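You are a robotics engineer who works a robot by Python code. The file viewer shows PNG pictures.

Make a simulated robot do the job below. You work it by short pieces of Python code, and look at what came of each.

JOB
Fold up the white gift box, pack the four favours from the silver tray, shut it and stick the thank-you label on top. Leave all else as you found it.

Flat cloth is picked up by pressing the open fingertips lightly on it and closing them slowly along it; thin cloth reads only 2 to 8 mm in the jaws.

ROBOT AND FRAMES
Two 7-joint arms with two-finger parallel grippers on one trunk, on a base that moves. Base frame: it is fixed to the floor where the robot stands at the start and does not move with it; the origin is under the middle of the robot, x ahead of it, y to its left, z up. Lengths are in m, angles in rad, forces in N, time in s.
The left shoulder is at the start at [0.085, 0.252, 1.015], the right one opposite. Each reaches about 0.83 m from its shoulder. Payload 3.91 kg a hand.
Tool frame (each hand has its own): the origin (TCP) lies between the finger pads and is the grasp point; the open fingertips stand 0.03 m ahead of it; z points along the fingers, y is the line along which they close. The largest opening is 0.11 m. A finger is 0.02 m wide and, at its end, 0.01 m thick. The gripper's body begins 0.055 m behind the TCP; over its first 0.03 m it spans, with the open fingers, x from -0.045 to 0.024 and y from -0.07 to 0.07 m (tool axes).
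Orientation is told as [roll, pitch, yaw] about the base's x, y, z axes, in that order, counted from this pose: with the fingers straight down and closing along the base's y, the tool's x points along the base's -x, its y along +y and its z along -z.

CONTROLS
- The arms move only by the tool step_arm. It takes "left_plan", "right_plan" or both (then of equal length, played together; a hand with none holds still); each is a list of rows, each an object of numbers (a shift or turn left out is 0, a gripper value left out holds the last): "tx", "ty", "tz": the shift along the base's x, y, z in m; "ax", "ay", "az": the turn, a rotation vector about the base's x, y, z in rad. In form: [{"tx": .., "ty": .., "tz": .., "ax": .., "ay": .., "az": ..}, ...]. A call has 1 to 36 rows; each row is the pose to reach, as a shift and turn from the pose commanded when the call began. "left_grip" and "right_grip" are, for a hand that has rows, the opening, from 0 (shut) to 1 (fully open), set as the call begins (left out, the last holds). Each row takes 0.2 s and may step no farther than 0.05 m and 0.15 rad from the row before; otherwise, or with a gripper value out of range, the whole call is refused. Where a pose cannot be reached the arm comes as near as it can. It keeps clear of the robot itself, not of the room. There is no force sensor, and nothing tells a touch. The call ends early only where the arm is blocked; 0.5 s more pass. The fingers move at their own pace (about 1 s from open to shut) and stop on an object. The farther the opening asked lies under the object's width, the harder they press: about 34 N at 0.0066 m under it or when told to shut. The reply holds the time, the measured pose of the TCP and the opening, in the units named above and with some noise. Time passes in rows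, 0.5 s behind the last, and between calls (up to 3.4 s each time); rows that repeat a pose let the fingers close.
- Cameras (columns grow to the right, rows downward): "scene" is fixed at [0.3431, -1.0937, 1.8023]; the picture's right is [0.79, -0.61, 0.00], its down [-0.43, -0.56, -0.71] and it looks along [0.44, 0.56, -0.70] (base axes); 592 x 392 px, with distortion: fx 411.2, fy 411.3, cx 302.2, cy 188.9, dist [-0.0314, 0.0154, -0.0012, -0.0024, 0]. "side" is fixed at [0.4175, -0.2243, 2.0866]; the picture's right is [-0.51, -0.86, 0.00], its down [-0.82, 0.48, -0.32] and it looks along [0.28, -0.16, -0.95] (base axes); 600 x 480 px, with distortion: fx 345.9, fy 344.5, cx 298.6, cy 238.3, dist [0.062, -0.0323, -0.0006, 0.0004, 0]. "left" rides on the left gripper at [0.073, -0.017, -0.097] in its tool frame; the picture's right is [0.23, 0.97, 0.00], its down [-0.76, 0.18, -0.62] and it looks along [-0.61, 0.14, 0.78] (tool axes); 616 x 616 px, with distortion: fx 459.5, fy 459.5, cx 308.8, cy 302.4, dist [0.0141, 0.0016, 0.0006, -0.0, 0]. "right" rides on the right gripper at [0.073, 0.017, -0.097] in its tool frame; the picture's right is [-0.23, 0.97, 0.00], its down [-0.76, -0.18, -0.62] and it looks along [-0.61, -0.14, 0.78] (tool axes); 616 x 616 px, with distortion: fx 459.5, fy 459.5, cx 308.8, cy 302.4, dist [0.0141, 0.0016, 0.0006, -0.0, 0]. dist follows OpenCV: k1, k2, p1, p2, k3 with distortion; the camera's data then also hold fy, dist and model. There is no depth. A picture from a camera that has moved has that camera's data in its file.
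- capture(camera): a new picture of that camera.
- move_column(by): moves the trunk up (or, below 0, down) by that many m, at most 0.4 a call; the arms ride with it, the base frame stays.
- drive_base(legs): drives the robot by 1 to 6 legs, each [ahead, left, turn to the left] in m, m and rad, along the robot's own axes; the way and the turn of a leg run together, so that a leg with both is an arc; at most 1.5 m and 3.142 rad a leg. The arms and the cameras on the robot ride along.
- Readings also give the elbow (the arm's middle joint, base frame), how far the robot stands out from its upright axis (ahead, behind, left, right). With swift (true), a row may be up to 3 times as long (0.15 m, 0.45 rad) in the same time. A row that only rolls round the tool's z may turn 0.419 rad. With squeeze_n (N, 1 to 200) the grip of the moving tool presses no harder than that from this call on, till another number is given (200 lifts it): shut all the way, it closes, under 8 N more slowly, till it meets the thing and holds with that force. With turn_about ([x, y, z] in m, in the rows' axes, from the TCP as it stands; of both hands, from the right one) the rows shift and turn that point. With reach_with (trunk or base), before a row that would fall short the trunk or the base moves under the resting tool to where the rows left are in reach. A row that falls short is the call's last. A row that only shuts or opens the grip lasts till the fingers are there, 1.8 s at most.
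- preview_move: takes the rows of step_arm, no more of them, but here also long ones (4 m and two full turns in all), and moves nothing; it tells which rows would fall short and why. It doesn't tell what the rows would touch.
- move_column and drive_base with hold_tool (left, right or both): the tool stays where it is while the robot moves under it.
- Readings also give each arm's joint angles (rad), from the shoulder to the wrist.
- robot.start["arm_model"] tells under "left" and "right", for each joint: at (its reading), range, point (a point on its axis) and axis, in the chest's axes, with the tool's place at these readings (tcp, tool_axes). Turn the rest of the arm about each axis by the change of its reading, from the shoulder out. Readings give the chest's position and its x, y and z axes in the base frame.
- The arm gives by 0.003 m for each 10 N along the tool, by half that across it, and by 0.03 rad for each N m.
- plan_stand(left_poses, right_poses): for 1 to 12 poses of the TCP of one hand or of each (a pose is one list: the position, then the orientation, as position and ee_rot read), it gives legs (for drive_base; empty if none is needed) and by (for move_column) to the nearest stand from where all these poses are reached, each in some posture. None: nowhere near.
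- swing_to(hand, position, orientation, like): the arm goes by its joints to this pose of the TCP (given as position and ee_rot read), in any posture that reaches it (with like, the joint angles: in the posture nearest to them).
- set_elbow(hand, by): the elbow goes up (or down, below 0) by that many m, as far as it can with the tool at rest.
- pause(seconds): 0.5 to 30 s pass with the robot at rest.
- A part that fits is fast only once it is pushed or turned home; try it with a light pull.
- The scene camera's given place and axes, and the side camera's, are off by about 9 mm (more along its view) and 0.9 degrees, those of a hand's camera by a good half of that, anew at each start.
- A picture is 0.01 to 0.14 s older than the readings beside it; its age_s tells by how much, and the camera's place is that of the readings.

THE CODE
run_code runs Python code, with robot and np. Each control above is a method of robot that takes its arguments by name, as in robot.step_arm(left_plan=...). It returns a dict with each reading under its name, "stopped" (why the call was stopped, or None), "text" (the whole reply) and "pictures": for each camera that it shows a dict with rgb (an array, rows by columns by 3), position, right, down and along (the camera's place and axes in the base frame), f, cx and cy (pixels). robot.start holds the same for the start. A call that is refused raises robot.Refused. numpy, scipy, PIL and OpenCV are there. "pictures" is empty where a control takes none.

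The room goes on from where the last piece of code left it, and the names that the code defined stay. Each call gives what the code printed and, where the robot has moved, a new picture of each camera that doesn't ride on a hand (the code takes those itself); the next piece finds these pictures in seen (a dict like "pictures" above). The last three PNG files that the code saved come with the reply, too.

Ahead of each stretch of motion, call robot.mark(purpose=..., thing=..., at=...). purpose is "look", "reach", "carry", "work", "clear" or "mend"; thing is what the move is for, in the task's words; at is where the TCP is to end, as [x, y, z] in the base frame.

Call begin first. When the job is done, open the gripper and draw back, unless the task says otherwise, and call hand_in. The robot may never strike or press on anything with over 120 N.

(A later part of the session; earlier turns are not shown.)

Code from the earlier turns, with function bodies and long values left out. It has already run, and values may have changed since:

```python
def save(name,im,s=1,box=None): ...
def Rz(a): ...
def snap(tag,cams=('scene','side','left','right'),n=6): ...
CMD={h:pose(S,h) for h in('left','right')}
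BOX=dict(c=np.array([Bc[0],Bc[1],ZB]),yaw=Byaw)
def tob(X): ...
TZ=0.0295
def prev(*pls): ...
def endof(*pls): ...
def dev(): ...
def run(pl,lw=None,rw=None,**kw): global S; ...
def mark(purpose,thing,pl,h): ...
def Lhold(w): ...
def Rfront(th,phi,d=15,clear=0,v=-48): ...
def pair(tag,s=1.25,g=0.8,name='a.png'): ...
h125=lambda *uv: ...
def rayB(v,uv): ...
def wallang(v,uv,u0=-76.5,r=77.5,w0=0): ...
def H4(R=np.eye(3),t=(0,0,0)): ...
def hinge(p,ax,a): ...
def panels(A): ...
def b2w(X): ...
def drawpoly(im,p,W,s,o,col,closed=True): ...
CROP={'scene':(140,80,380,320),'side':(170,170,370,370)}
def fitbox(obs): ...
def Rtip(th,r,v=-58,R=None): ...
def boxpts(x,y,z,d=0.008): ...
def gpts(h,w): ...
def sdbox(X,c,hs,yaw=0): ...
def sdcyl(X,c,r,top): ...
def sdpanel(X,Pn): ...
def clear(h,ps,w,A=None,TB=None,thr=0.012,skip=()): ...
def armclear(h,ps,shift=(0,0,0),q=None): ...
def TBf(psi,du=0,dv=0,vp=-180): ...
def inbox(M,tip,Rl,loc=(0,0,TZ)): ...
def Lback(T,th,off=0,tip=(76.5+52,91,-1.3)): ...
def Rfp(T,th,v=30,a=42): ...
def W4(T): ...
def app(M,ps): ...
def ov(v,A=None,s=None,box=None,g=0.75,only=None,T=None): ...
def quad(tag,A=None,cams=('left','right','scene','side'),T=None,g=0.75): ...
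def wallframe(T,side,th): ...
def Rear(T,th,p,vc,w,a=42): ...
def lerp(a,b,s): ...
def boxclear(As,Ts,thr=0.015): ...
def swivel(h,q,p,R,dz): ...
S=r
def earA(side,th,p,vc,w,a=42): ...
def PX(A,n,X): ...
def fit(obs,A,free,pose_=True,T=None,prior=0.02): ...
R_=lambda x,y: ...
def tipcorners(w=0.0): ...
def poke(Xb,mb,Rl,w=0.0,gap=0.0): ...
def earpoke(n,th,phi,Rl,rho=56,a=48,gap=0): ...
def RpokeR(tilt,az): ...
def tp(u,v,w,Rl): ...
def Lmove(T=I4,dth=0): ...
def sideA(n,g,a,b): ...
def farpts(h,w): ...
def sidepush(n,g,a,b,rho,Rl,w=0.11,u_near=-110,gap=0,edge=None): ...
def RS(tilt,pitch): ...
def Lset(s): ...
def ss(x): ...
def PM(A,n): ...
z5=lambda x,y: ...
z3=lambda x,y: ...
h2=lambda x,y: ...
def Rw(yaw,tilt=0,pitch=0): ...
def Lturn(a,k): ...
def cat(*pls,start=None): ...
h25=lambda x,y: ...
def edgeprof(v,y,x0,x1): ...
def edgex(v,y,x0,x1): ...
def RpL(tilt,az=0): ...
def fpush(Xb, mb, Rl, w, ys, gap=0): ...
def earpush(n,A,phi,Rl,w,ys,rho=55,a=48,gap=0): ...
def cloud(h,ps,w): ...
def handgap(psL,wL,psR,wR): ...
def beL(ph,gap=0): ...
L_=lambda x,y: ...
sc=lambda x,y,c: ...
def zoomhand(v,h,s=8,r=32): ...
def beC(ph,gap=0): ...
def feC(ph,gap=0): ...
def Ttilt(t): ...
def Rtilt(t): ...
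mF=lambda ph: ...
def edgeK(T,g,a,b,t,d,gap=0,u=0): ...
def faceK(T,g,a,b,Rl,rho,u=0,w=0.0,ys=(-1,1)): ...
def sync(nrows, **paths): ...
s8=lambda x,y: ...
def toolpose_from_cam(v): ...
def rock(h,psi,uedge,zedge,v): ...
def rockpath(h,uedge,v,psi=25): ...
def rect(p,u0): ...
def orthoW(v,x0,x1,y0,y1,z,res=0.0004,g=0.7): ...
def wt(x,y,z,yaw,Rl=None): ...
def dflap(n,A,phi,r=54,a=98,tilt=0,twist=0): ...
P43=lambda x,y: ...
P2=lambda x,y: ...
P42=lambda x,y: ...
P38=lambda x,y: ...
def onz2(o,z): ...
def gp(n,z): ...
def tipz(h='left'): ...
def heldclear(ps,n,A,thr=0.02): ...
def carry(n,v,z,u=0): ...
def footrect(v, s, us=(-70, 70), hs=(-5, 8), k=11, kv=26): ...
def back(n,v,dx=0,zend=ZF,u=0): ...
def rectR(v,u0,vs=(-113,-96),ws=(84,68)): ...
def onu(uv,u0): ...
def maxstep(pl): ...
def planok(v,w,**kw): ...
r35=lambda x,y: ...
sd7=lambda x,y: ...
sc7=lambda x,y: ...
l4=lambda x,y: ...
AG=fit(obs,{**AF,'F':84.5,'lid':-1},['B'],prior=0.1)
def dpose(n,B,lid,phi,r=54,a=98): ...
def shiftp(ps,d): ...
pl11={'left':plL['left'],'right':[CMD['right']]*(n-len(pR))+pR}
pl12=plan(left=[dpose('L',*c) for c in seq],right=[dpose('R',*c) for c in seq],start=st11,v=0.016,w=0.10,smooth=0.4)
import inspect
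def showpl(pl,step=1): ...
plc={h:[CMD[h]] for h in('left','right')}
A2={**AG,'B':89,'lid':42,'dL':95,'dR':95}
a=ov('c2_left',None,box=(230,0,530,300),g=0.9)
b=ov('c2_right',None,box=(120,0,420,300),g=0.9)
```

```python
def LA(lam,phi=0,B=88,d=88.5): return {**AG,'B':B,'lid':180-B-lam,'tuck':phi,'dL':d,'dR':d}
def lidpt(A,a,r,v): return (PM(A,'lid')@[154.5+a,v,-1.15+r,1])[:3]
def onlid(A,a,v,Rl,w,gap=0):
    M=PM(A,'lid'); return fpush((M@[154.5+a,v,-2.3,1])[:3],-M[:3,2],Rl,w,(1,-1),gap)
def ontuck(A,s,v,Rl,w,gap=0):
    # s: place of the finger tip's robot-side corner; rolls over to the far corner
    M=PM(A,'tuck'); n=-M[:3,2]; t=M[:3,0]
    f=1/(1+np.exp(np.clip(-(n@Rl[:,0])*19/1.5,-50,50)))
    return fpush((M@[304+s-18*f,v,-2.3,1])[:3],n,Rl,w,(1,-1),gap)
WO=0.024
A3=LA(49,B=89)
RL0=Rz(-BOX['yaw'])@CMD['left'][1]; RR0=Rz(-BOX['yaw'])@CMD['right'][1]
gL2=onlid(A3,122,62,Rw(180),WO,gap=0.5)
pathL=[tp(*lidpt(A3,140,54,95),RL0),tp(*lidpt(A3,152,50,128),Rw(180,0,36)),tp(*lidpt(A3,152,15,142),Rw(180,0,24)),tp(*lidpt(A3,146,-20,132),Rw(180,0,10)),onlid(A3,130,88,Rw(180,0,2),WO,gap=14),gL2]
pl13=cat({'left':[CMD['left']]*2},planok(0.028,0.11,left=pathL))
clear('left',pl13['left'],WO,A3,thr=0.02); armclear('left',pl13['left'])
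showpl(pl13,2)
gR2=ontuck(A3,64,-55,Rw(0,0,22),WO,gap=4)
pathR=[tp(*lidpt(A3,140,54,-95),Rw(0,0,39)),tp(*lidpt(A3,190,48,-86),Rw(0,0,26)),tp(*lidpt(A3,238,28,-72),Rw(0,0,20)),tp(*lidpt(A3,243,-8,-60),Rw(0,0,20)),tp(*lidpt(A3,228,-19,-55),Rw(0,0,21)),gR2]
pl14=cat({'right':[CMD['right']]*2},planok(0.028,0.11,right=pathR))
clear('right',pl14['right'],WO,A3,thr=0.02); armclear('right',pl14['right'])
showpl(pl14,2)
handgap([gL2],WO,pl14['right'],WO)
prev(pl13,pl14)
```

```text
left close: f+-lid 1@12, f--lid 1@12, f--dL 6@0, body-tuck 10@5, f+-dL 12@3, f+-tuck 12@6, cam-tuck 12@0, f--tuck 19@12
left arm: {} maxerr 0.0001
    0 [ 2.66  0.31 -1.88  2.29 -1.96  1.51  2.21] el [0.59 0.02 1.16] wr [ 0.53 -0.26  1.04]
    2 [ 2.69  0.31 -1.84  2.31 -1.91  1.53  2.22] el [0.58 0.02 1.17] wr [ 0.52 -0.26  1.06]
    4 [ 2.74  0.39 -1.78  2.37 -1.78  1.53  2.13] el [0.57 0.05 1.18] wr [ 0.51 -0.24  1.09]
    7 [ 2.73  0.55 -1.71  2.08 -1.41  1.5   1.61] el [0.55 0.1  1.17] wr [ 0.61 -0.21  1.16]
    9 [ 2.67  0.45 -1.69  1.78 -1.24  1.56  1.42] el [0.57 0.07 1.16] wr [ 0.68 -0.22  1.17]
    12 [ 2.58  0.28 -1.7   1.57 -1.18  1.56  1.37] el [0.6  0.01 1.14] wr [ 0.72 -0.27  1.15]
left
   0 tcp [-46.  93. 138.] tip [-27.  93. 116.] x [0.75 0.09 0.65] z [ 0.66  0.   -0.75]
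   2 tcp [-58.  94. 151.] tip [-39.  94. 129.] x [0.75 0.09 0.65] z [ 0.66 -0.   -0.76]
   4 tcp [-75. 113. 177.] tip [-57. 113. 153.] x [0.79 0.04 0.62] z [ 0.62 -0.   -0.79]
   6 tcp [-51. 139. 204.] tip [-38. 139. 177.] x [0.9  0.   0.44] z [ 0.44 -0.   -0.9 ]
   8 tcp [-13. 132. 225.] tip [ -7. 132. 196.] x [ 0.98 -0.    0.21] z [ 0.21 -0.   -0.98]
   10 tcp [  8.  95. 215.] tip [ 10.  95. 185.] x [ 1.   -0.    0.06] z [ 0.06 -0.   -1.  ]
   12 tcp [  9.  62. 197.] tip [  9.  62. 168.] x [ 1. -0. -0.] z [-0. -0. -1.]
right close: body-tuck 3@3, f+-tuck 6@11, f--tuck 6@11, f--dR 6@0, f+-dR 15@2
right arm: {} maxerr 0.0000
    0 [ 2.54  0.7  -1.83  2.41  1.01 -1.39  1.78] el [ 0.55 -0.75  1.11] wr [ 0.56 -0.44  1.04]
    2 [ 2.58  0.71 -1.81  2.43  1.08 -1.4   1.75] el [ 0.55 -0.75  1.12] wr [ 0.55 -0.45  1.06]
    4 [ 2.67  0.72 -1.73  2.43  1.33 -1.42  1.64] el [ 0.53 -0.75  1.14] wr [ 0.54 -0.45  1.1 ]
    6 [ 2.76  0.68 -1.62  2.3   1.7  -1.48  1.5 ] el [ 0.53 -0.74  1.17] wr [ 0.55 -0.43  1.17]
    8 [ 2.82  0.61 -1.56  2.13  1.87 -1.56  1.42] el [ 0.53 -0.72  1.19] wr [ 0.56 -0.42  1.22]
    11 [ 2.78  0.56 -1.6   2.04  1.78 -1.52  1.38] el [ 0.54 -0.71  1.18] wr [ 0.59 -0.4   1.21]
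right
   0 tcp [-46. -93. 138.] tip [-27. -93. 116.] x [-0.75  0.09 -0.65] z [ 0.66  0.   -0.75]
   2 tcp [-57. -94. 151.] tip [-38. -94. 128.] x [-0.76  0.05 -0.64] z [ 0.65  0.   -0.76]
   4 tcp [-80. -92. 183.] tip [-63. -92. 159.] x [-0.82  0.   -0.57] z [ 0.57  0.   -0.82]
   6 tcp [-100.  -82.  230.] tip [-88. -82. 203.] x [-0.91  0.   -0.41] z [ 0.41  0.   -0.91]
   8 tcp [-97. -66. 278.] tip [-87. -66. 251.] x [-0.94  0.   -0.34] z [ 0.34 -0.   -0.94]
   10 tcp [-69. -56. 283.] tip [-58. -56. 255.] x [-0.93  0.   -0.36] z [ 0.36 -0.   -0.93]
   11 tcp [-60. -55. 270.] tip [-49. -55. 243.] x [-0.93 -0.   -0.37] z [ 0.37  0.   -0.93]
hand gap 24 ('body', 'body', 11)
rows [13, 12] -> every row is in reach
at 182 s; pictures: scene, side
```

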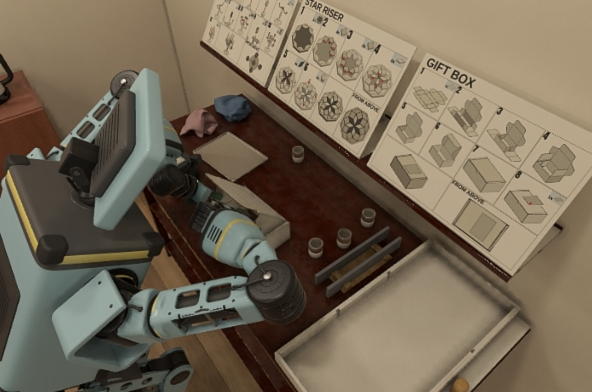

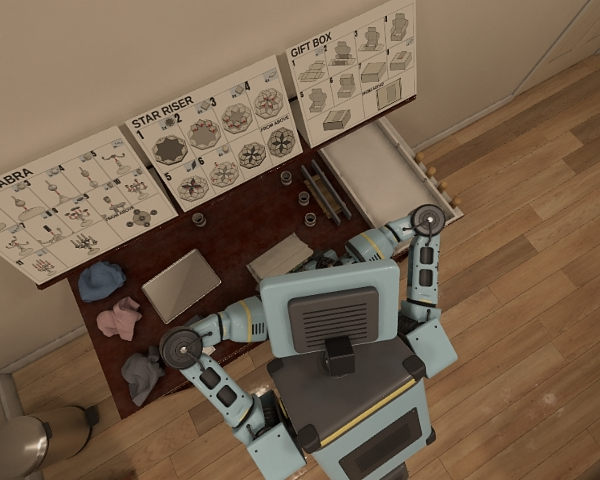

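```python
mark('reach','top of the gift box lid',pl13,'left')
run(pl13,lw=WO)
snap('c3'); quad('c3',{**A3,'dR':95})
```

```text
EXTRA ["left joints allow a turn about the tool's z of: [4.363, -1.745]"]
t 185.1 chest [ 0.2772 -0.3032  1.0273]
  left box [  8.   61.3 197.8] dev mm [-0.5 -0.8  0.3] rot [ 0.004 -0.004 -0.004] w 0.024 q [ 2.51  0.29 -1.6   1.57 -1.26  1.64  1.4 ] el [0.61 0.02 1.12]
  right box [-48.9 -93.5 138.3] dev mm [-2.4 -1.   0.5] rot [-0.     0.003  0.006] w 0.0021 q [ 2.56  0.7  -1.85  2.42  1.02 -1.38  1.79] el [ 0.55 -0.75  1.11]
at 185 s; pictures: scene, side, a.png, b.png
```

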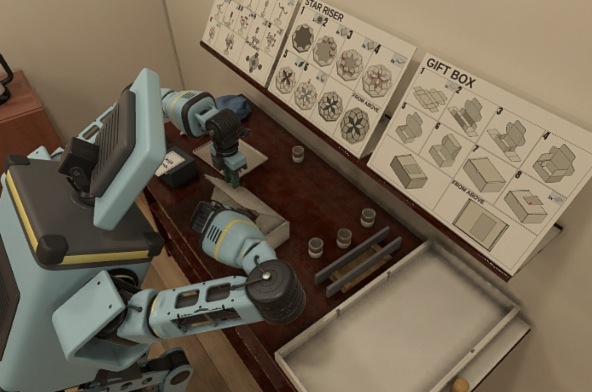

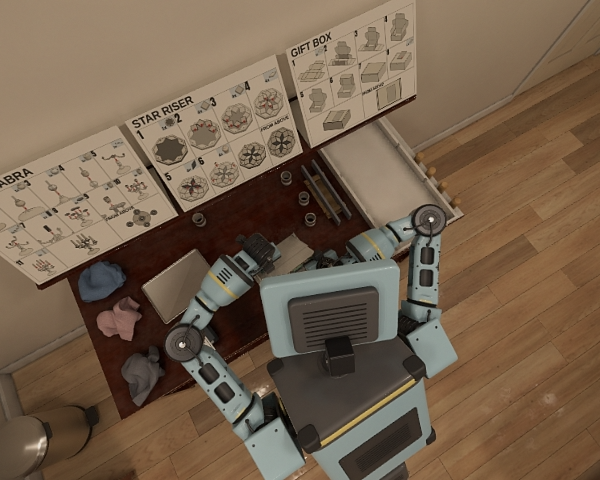

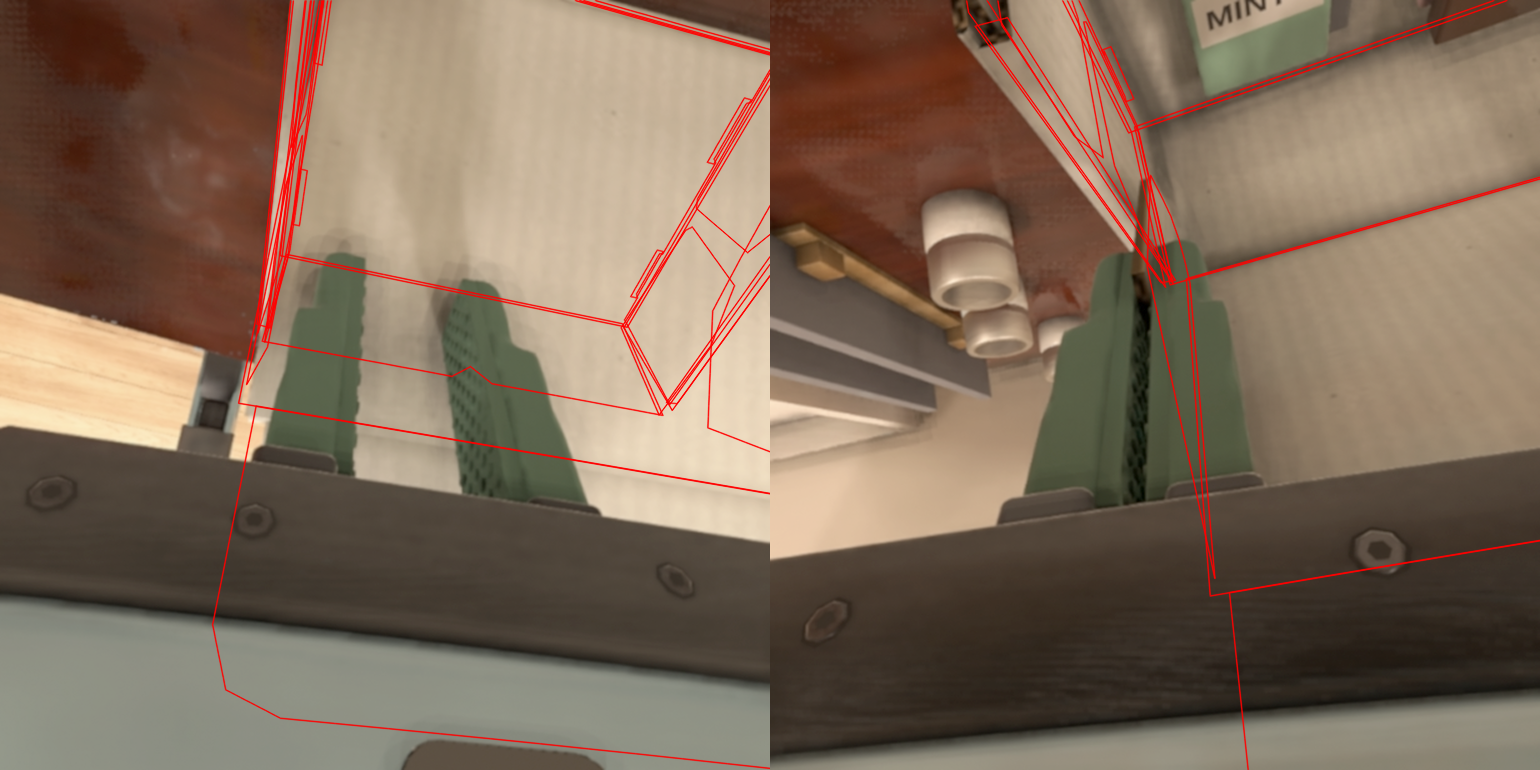

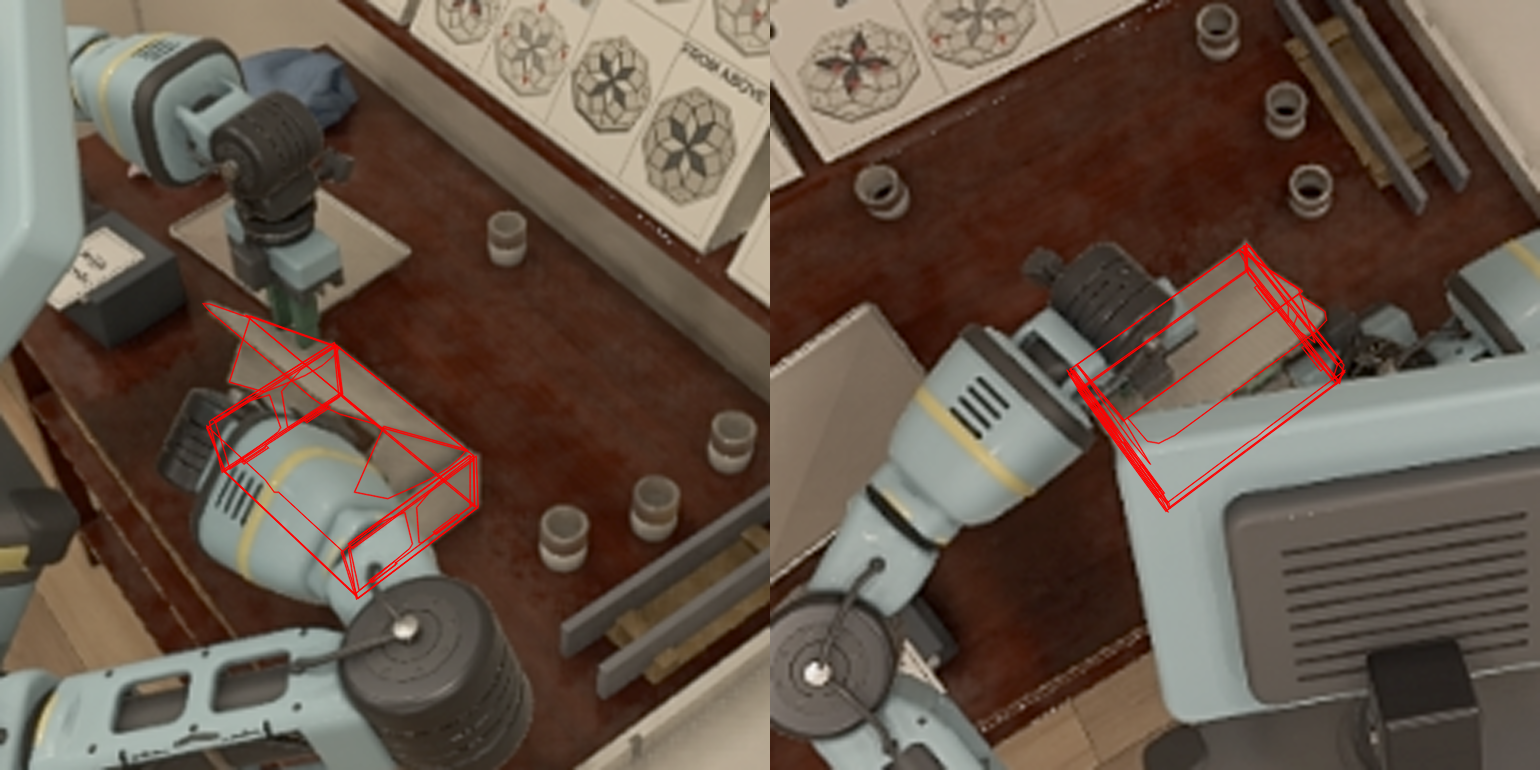

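```python
pathR=[tp(*lidpt(A3,146,56,-96),Rw(0,0,41)),tp(*lidpt(A3,192,50,-86),Rw(0,0,29)),tp(*lidpt(A3,238,28,-72),Rw(0,0,21)),tp(*lidpt(A3,244,-8,-60),Rw(0,0,21)),tp(*lidpt(A3,229,-19,-55),Rw(0,0,22)),gR2]
pl14=cat({'right':[CMD['right']]*2},planok(0.028,0.11,right=pathR))
clear('right',pl14['right'],WO,A3,thr=0.02); armclear('right',pl14['right'])
seq=[(49,0,22,89),(48,12,23,89),(47,25,24,89),(46,38,25,89),(45,50,25,89),(44,62,25,89),(42.5,74,25,88),(41,85,24,88),(38.5,94,23,87),(35.5,101,21,87),(32,105,19,86),(28,105.5,17,86),(25,104,15,86),(22.5,102.5,14,86)]
As=[LA(l,f,B) for l,f,p,B in seq]
wR=[ontuck(A,65,-55,Rw(0,0,s[2]),WO) for A,s in zip(As,seq)]
wL=[onlid(A,122,62,Rw(180),WO,gap=-0.5) for A in As]
for A,s,r,l in zip(As,seq,wR,wL):
    T=panels(A)['tuck']; print(s,'hinge',T[0,[0,2]].round(0),'tip',T[3,[0,2]].round(0),'R',tob(r[0]+r[1][:,2]*TZ).round(0),'L',tob(l[0]+l[1][:,2]*TZ).round(0))
clear('right',wR,WO,As,thr=0.02); clear('left',wL,WO,As,thr=0.02); handgap(wL,WO,wR,WO)
armclear('right',pl14['right']+wR); armclear('left',wL)
prev(pl14,{'left':wL,'right':wR})
```

```text
right close: body-tuck 4@0, f+-tuck 6@11, f--tuck 6@11, f--dR 6@0, f+-dR 15@2
right arm: {} maxerr 0.0000
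    0 [ 2.56  0.7  -1.85  2.41  1.01 -1.38  1.79] el [ 0.55 -0.75  1.11] wr [ 0.56 -0.44  1.04]
    2 [ 2.6   0.71 -1.83  2.45  1.06 -1.39  1.77] el [ 0.55 -0.75  1.12] wr [ 0.54 -0.45  1.06]
    4 [ 2.69  0.72 -1.76  2.47  1.26 -1.42  1.69] el [ 0.53 -0.75  1.14] wr [ 0.53 -0.45  1.09]
    6 [ 2.79  0.69 -1.64  2.33  1.66 -1.46  1.54] el [ 0.52 -0.74  1.17] wr [ 0.54 -0.44  1.16]
    8 [ 2.84  0.62 -1.58  2.14  1.87 -1.54  1.42] el [ 0.52 -0.72  1.19] wr [ 0.56 -0.42  1.22]
    11 [ 2.8   0.56 -1.62  2.04  1.79 -1.51  1.37] el [ 0.54 -0.71  1.19] wr [ 0.59 -0.4   1.21]
(49, 0, 22, 89) hinge [-21. 189.] tip [-69. 244.] R [-52. -55. 241.] L [  8.  62. 167.]
(48, 12, 23, 89) hinge [-23. 187.] tip [-82. 230.] R [-65. -55. 229.] L [  6.  62. 166.]
(47, 25, 24, 89) hinge [-25. 185.] tip [-92. 212.] R [-74. -55. 214.] L [  5.  62. 165.]
(46, 38, 25, 89) hinge [-26. 183.] tip [-98. 193.] R [-81. -55. 197.] L [  3.  62. 163.]
(45, 50, 25, 89) hinge [-28. 181.] tip [-100.  175.] R [-83. -55. 180.] L [  2.  62. 162.]
(44, 62, 25, 89) hinge [-29. 180.] tip [-99. 157.] R [-83. -55. 164.] L [  0.  62. 160.]
(42.5, 74, 25, 88) hinge [-30. 177.] tip [-93. 139.] R [-79. -55. 148.] L [ -1.  62. 158.]
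(41, 85, 24, 88) hinge [-33. 174.] tip [-85. 123.] R [-76. -55. 137.] L [ -3.  62. 155.]
(38.5, 94, 23, 87) hinge [-35. 169.] tip [-77. 109.] R [-72. -55. 126.] L [ -5.  62. 151.]
(35.5, 101, 21, 87) hinge [-40. 163.] tip [-70.  97.] R [-70. -55. 116.] L [ -9.  62. 146.]
(32, 105, 19, 86) hinge [-44. 156.] tip [-65.  86.] R [-68. -55. 106.] L [-12.  62. 140.]
(28, 105.5, 17, 86) hinge [-49. 147.] tip [-65.  75.] R [-70. -55.  97.] L [-16.  62. 133.]
(25, 104, 15, 86) hinge [-52. 140.] tip [-66.  68.] R [-72. -55.  90.] L [-19.  62. 127.]
(22.5, 102.5, 14, 86) hinge [-55. 134.] tip [-68.  62.] R [-74. -55.  84.] L [-21.  62. 122.]
right close: f+-tuck 0@6, f--tuck 0@6, f+-F 5@13, f--F 5@13, f--lid 18@13, f+-lid 18@13
left close: f--lid 0@12, f+-lid 0@12, f--dL 13@13, f--tuck 18@0, f+-tuck 18@0
hand gap 15 ('body', 'body', 13)
right arm: {} maxerr 0.0002
    0 [ 2.56  0.7  -1.85  2.41  1.01 -1.38  1.79] el [ 0.55 -0.75  1.11] wr [ 0.56 -0.44  1.04]
    5 [ 2.74  0.71 -1.7   2.42  1.47 -1.43  1.61] el [ 0.53 -0.75  1.16] wr [ 0.53 -0.44  1.13]
    10 [ 2.82  0.56 -1.6   2.04  1.83 -1.53  1.37] el [ 0.53 -0.71  1.19] wr [ 0.58 -0.4   1.22]
    15 [ 2.78  0.59 -1.66  2.26  1.67 -1.44  1.56] el [ 0.54 -0.72  1.18] wr [ 0.55 -0.41  1.16]
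    20 [ 2.65  0.57 -1.77  2.3   1.5  -1.36  1.62] el [ 0.56 -0.71  1.15] wr [ 0.56 -0.41  1.09]
    25 [ 2.56  0.55 -1.82  2.22  1.56 -1.33  1.54] el [ 0.57 -0.7   1.12] wr [ 0.59 -0.4   1.06]
left arm: {} maxerr 0.0001
    0 [ 2.51  0.29 -1.6   1.58 -1.26  1.64  1.4 ] el [0.6  0.02 1.12] wr [ 0.72 -0.27  1.15]
    2 [ 2.5   0.29 -1.6   1.59 -1.26  1.63  1.42] el [0.6  0.02 1.12] wr [ 0.71 -0.27  1.15]
    5 [ 2.5   0.3  -1.6   1.61 -1.26  1.62  1.43] el [0.6  0.02 1.12] wr [ 0.71 -0.27  1.14]
    7 [ 2.49  0.3  -1.6   1.63 -1.27  1.61  1.44] el [0.6  0.02 1.12] wr [ 0.7  -0.27  1.14]
    10 [ 2.48  0.31 -1.62  1.68 -1.29  1.58  1.48] el [0.61 0.02 1.11] wr [ 0.7  -0.27  1.12]
    13 [ 2.45  0.32 -1.63  1.73 -1.31  1.55  1.52] el [0.61 0.02 1.1 ] wr [ 0.69 -0.27  1.1 ]
rows [12, 14] -> every row is in reach
at 185 s; pictures: scene, side
```

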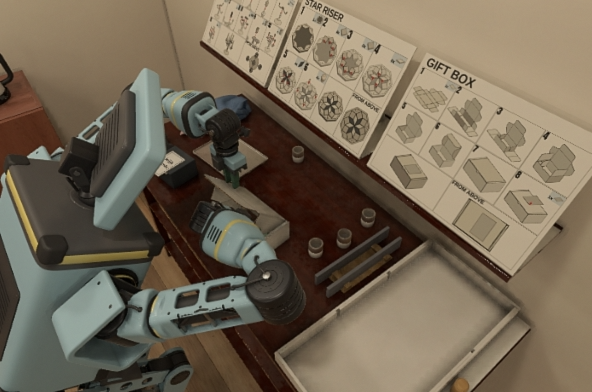

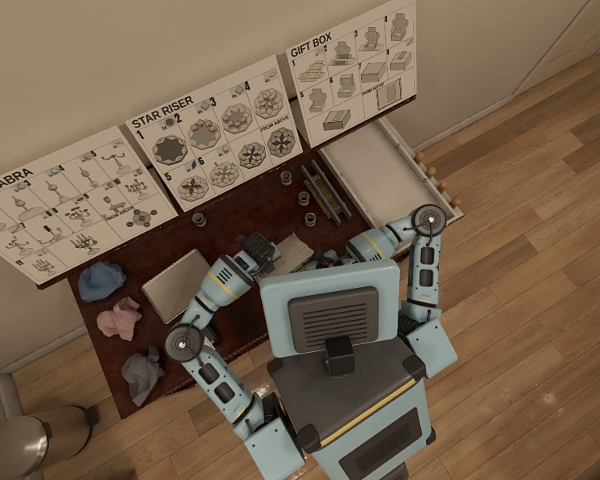

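```python
gR2=ontuck(A3,63,-59,Rw(0,0,22),WO,gap=4)
pathR=[tp(*lidpt(A3,146,56,-95),Rw(0,0,40)),tp(*lidpt(A3,192,48,-84),Rw(0,0,27)),tp(*lidpt(A3,238,28,-72),Rw(0,0,20)),tp(*lidpt(A3,244,-8,-63),Rw(0,0,20)),tp(*lidpt(A3,229,-19,-59),Rw(0,0,22)),gR2]
pl14=cat({'right':[CMD['right']]*2},planok(0.028,0.11,right=pathR))
clear('right',pl14['right'],WO,A3,thr=0.02)
mark('reach','tuck flap of the gift box lid',pl14,'right')
run(pl14,rw=WO)
snap('c4'); quad('c4',A3)
```

```text
right close: body-tuck 4@0, f+-tuck 6@11, f--tuck 6@11, f--dR 6@0, f+-dR 15@2
EXTRA ["right joints allow a turn about the tool's z of: [1.571, -4.363]"]
t 188.1 chest [ 0.278  -0.3038  1.0249]
  left box [  8.8  60.9 197. ] dev mm [ 0.4 -1.1 -0.5] rot [ 0.004 -0.004 -0.004] w 0.024 q [ 2.52  0.28 -1.62  1.57 -1.24  1.62  1.4 ] el [0.6  0.01 1.13]
  right box [-60.6 -57.  270.9] dev mm [-1.7  1.8  1.3] rot [-0.002  0.004  0.003] w 0.0241 q [ 2.68  0.56 -1.48  2.04  1.74 -1.62  1.38] el [ 0.56 -0.71  1.16]
at 188 s; pictures: scene, side, a.png, b.png
```

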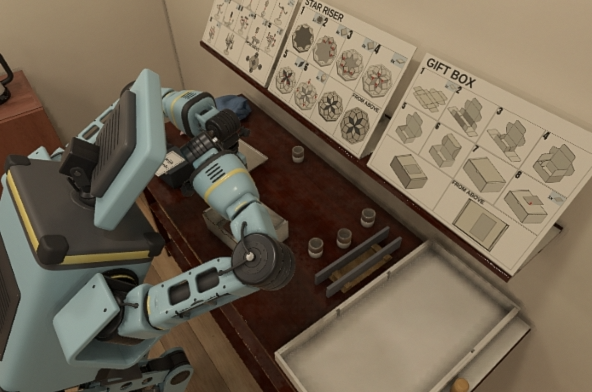

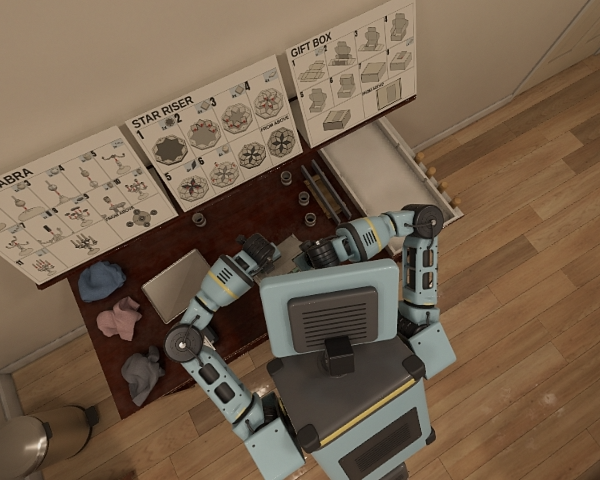

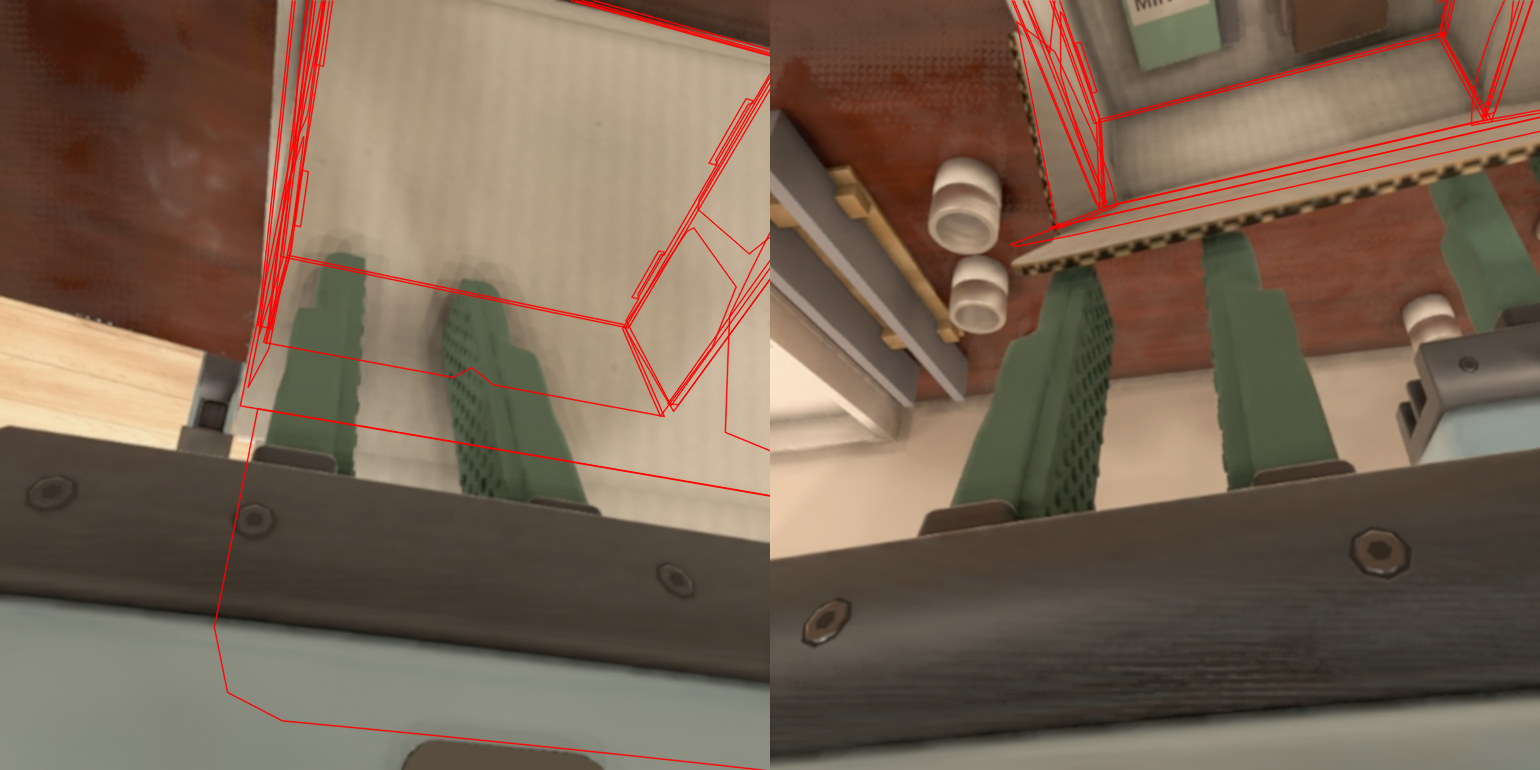

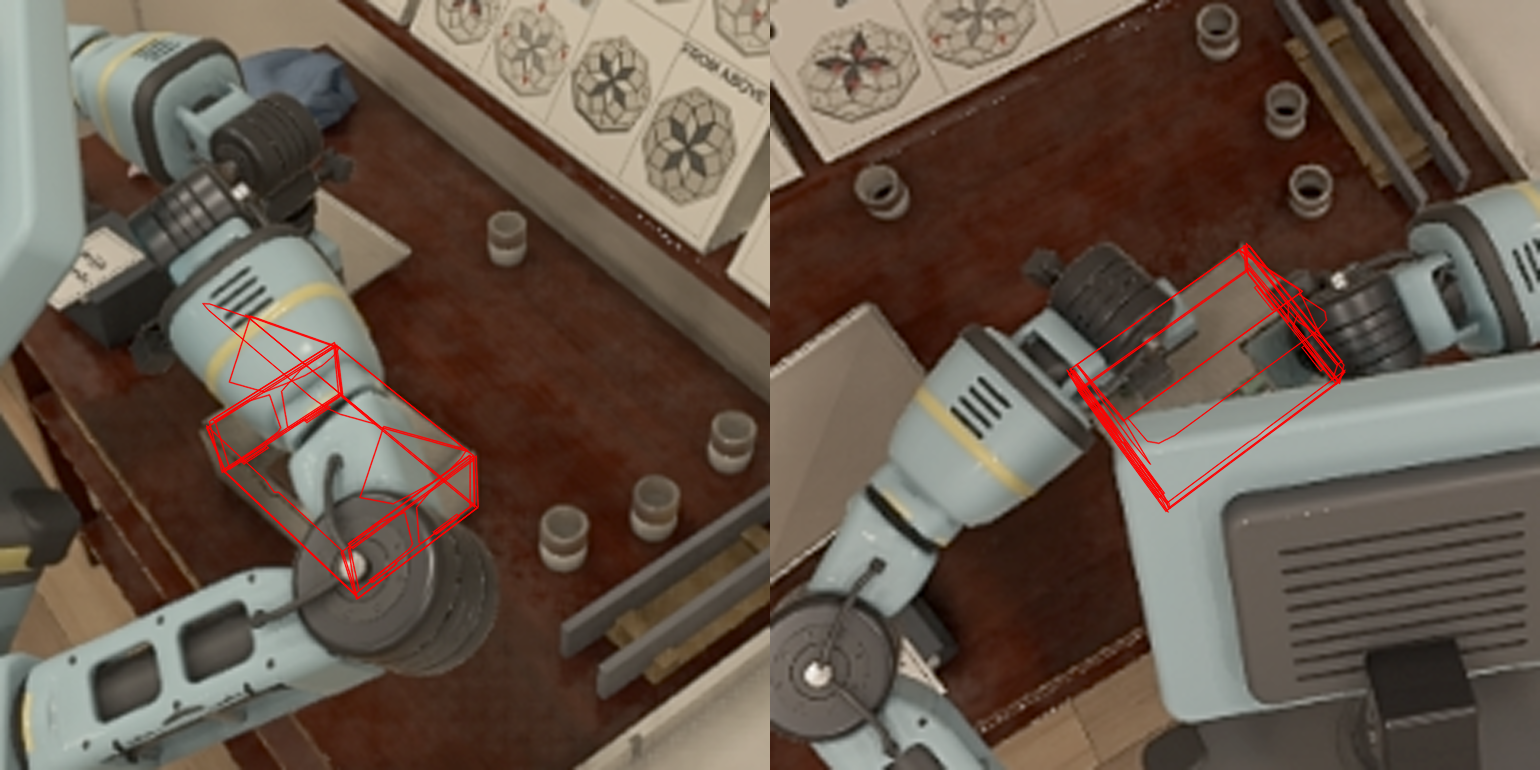

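```python
quad('c4',None)
a=ov('c4_scene',None,box=(190,190,300,300),g=0.7); b=ov('c4_scene',A3,box=(190,190,300,300),g=0.7)
save('c.png',np.concatenate([a,b],1))
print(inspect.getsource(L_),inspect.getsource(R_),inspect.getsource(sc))
```

```text
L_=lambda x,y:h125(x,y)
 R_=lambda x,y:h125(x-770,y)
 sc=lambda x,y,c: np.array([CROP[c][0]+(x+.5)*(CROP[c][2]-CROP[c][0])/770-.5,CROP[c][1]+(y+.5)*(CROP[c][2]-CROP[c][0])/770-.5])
at 188 s; pictures: a.png, b.png, c.png
```

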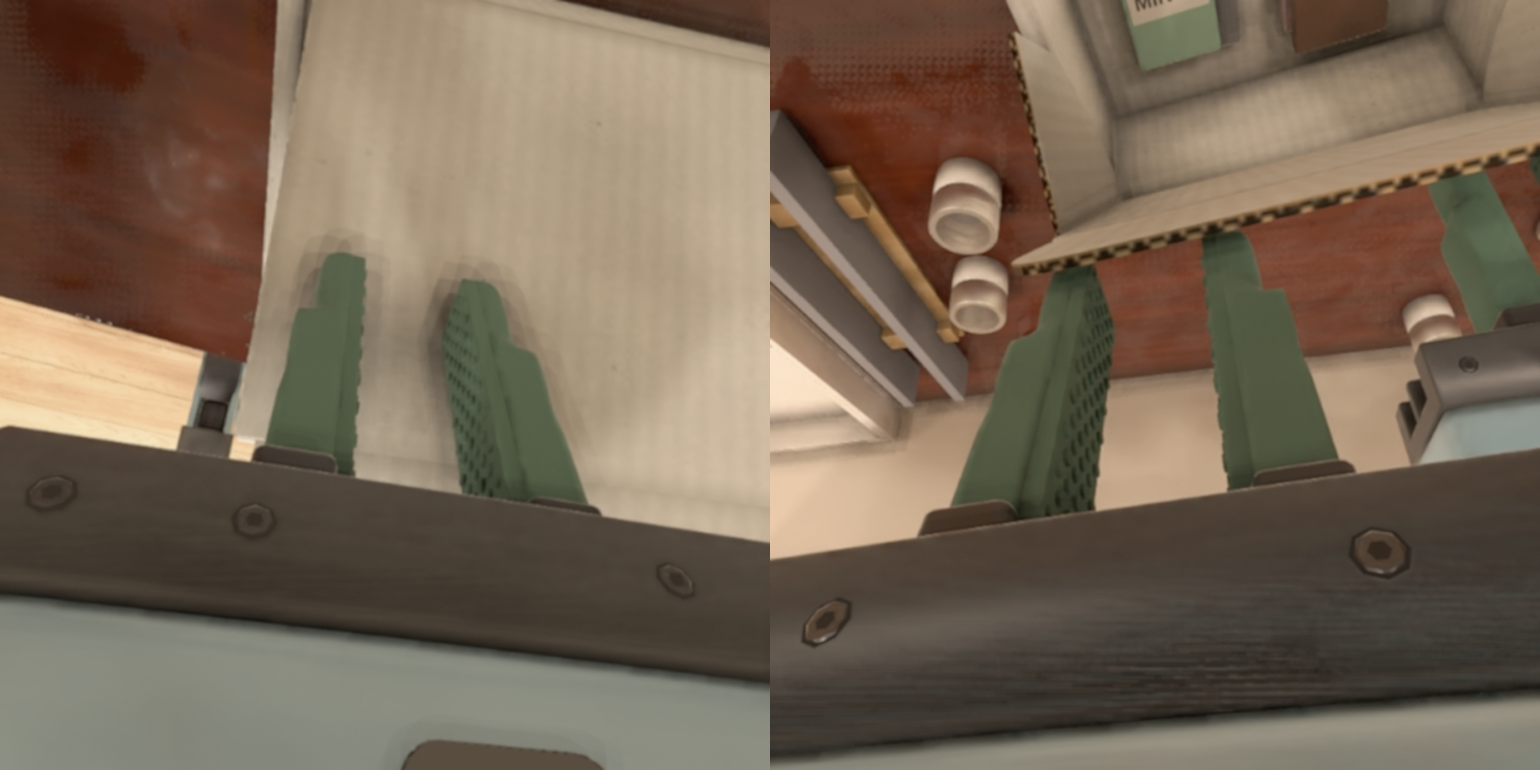

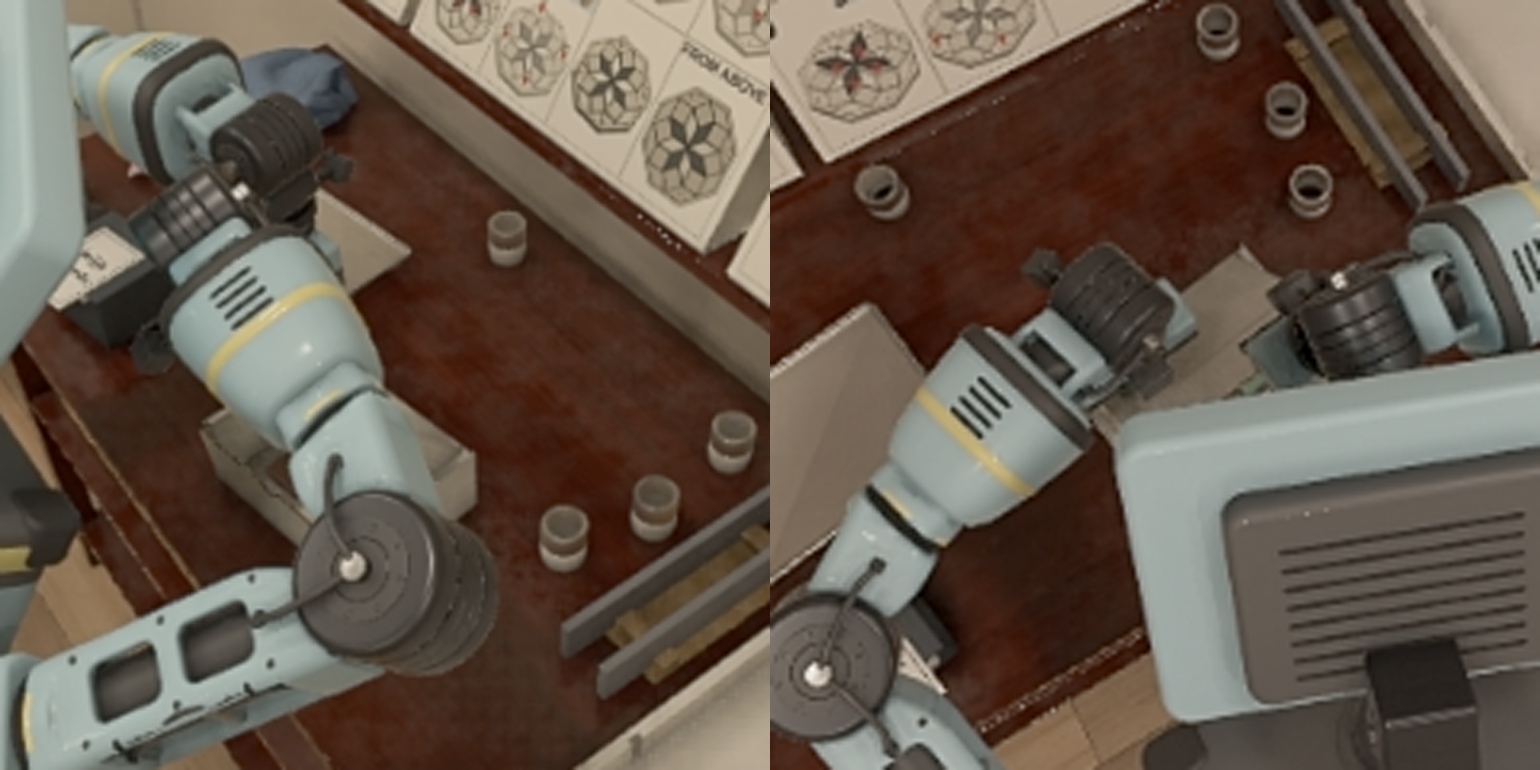

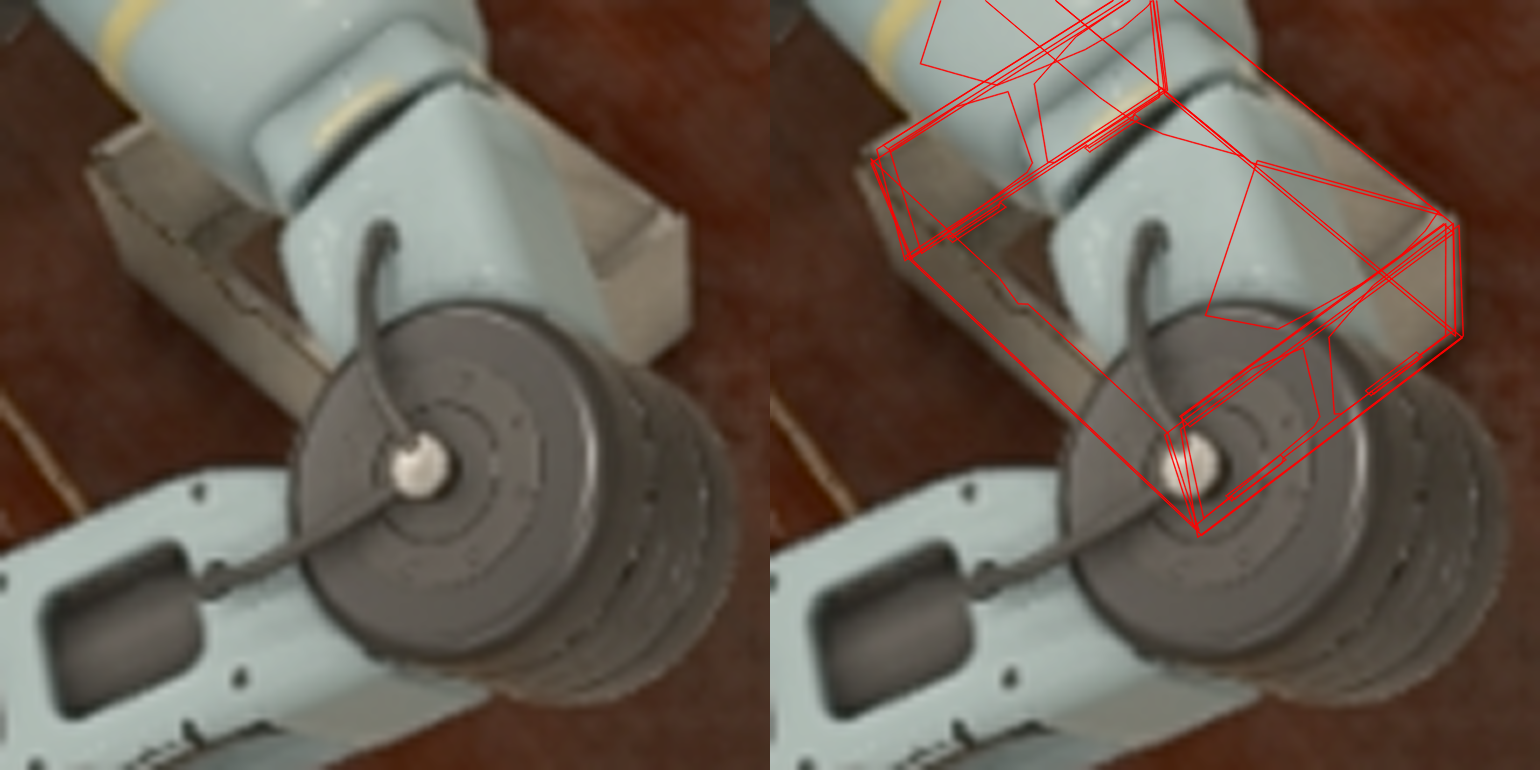

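```python
BOX0=dict(BOX)
c7=lambda x,y: np.array([190+(x+.5)/7-.5,190+(y+.5)/7-.5])
obs=[('c4_left',L_(237,436),'lid',(304,98.6,-2.3)),
('c4_left',L_(310,5),'lid',(160,98.6,-2.3),(300,98.6,-2.3)),
('c4_left',L_(565,0),'B',(154.5,-50,-2.3),(154.5,50,-2.3)),
('c4_left',L_(768,48),'B',(154.5,-50,-2.3),(154.5,50,-2.3)),
('c4_left',L_(275,10),'oL',(-70,186.5,-2.3),(70,186.5,-2.3)),
('c4_left',L_(266,200),'oL',(-70,186.5,-2.3),(70,186.5,-2.3)),
('c4_left',L_(740,518),'lid',(304,-50,-2.3),(304,50,-2.3)),
('c4_right',R_(1100,258),'tuck',(377,-50,-1.15),(377,50,-1.15)),
('c4_right',R_(1500,160),'tuck',(377,-50,-1.15),(377,50,-1.15)),
('c4_right',R_(1057,232),'lid',(301,-97.5,-1.15)),
('c4_right',R_(1014,35),'dR',(154.5+118.5,-167,-1.15)),
('c4_right',R_(1130,117),'base',(75.4,-50,0),(75.4,50,0)),
('c4_right',R_(1445,27),'base',(75.4,100.8,0)),
('c4_right',R_(1200,180),'B',(154.5,-50,0),(154.5,50,0)),
('c4_right',R_(1450,116),'B',(154.5,-50,0),(154.5,50,0)),
('c4_right',R_(1008,0),'oR',(-70,-186.5,-2.3),(70,-186.5,-2.3)),
('c4_scene',c7(86,172),'F',(-154,105,-1.15)),
('c4_scene',c7(690,335),'base',(76.5,-109.6,-2.3)),
('c4_scene',c7(686,222),'oR',(76.5,-186.5,-2.3)),
('c4_scene',c7(200,337),'base',(-77.6,-50,-2.3),(-77.6,50,-2.3)),
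('c4_side',sc(1241-770,244,'side'),'oR',(76.5,-186.5,-2.3))]
A4=fit(obs,A3,['B','lid','tuck','dR'])
print(BOX,BOX0)
quad('c4',A4)
```

```text
pose d [-0.9  1.2  2.5] {'F': 84.5, 'B': 91.6, 'eFR': 90, 'eBR': 90, 'oR': 90, 'sR': 82, 'iR': 98, 'lid': 38.5, 'eBL': 90, 'eFL': 90, 'oL': 90, 'sL': 82, 'iL': 98, 'tuck': -1.6, 'dL': 88.5, 'dR': 88.7} res [-1.6 -2.6 -1.7  2.8  1.5  0.   0.3 -6.7 -0.1  0.1 -0.6  1.8 -0.9 -2.6  0.1 -1.6 -2.  -1.   0.3 -0.7  1.3 -0.6  0.7 -0.9  0.6 -0.7 -0.9  0.8 -0.9]
{'c': array([ 0.7139, -0.3319,  0.7627]), 'yaw': np.float64(9.015800927553611)} {'c': array([ 0.7149, -0.333 ,  0.7627]), 'yaw': np.float64(6.485717600068451)}
at 188 s; pictures: a.png, b.png
```

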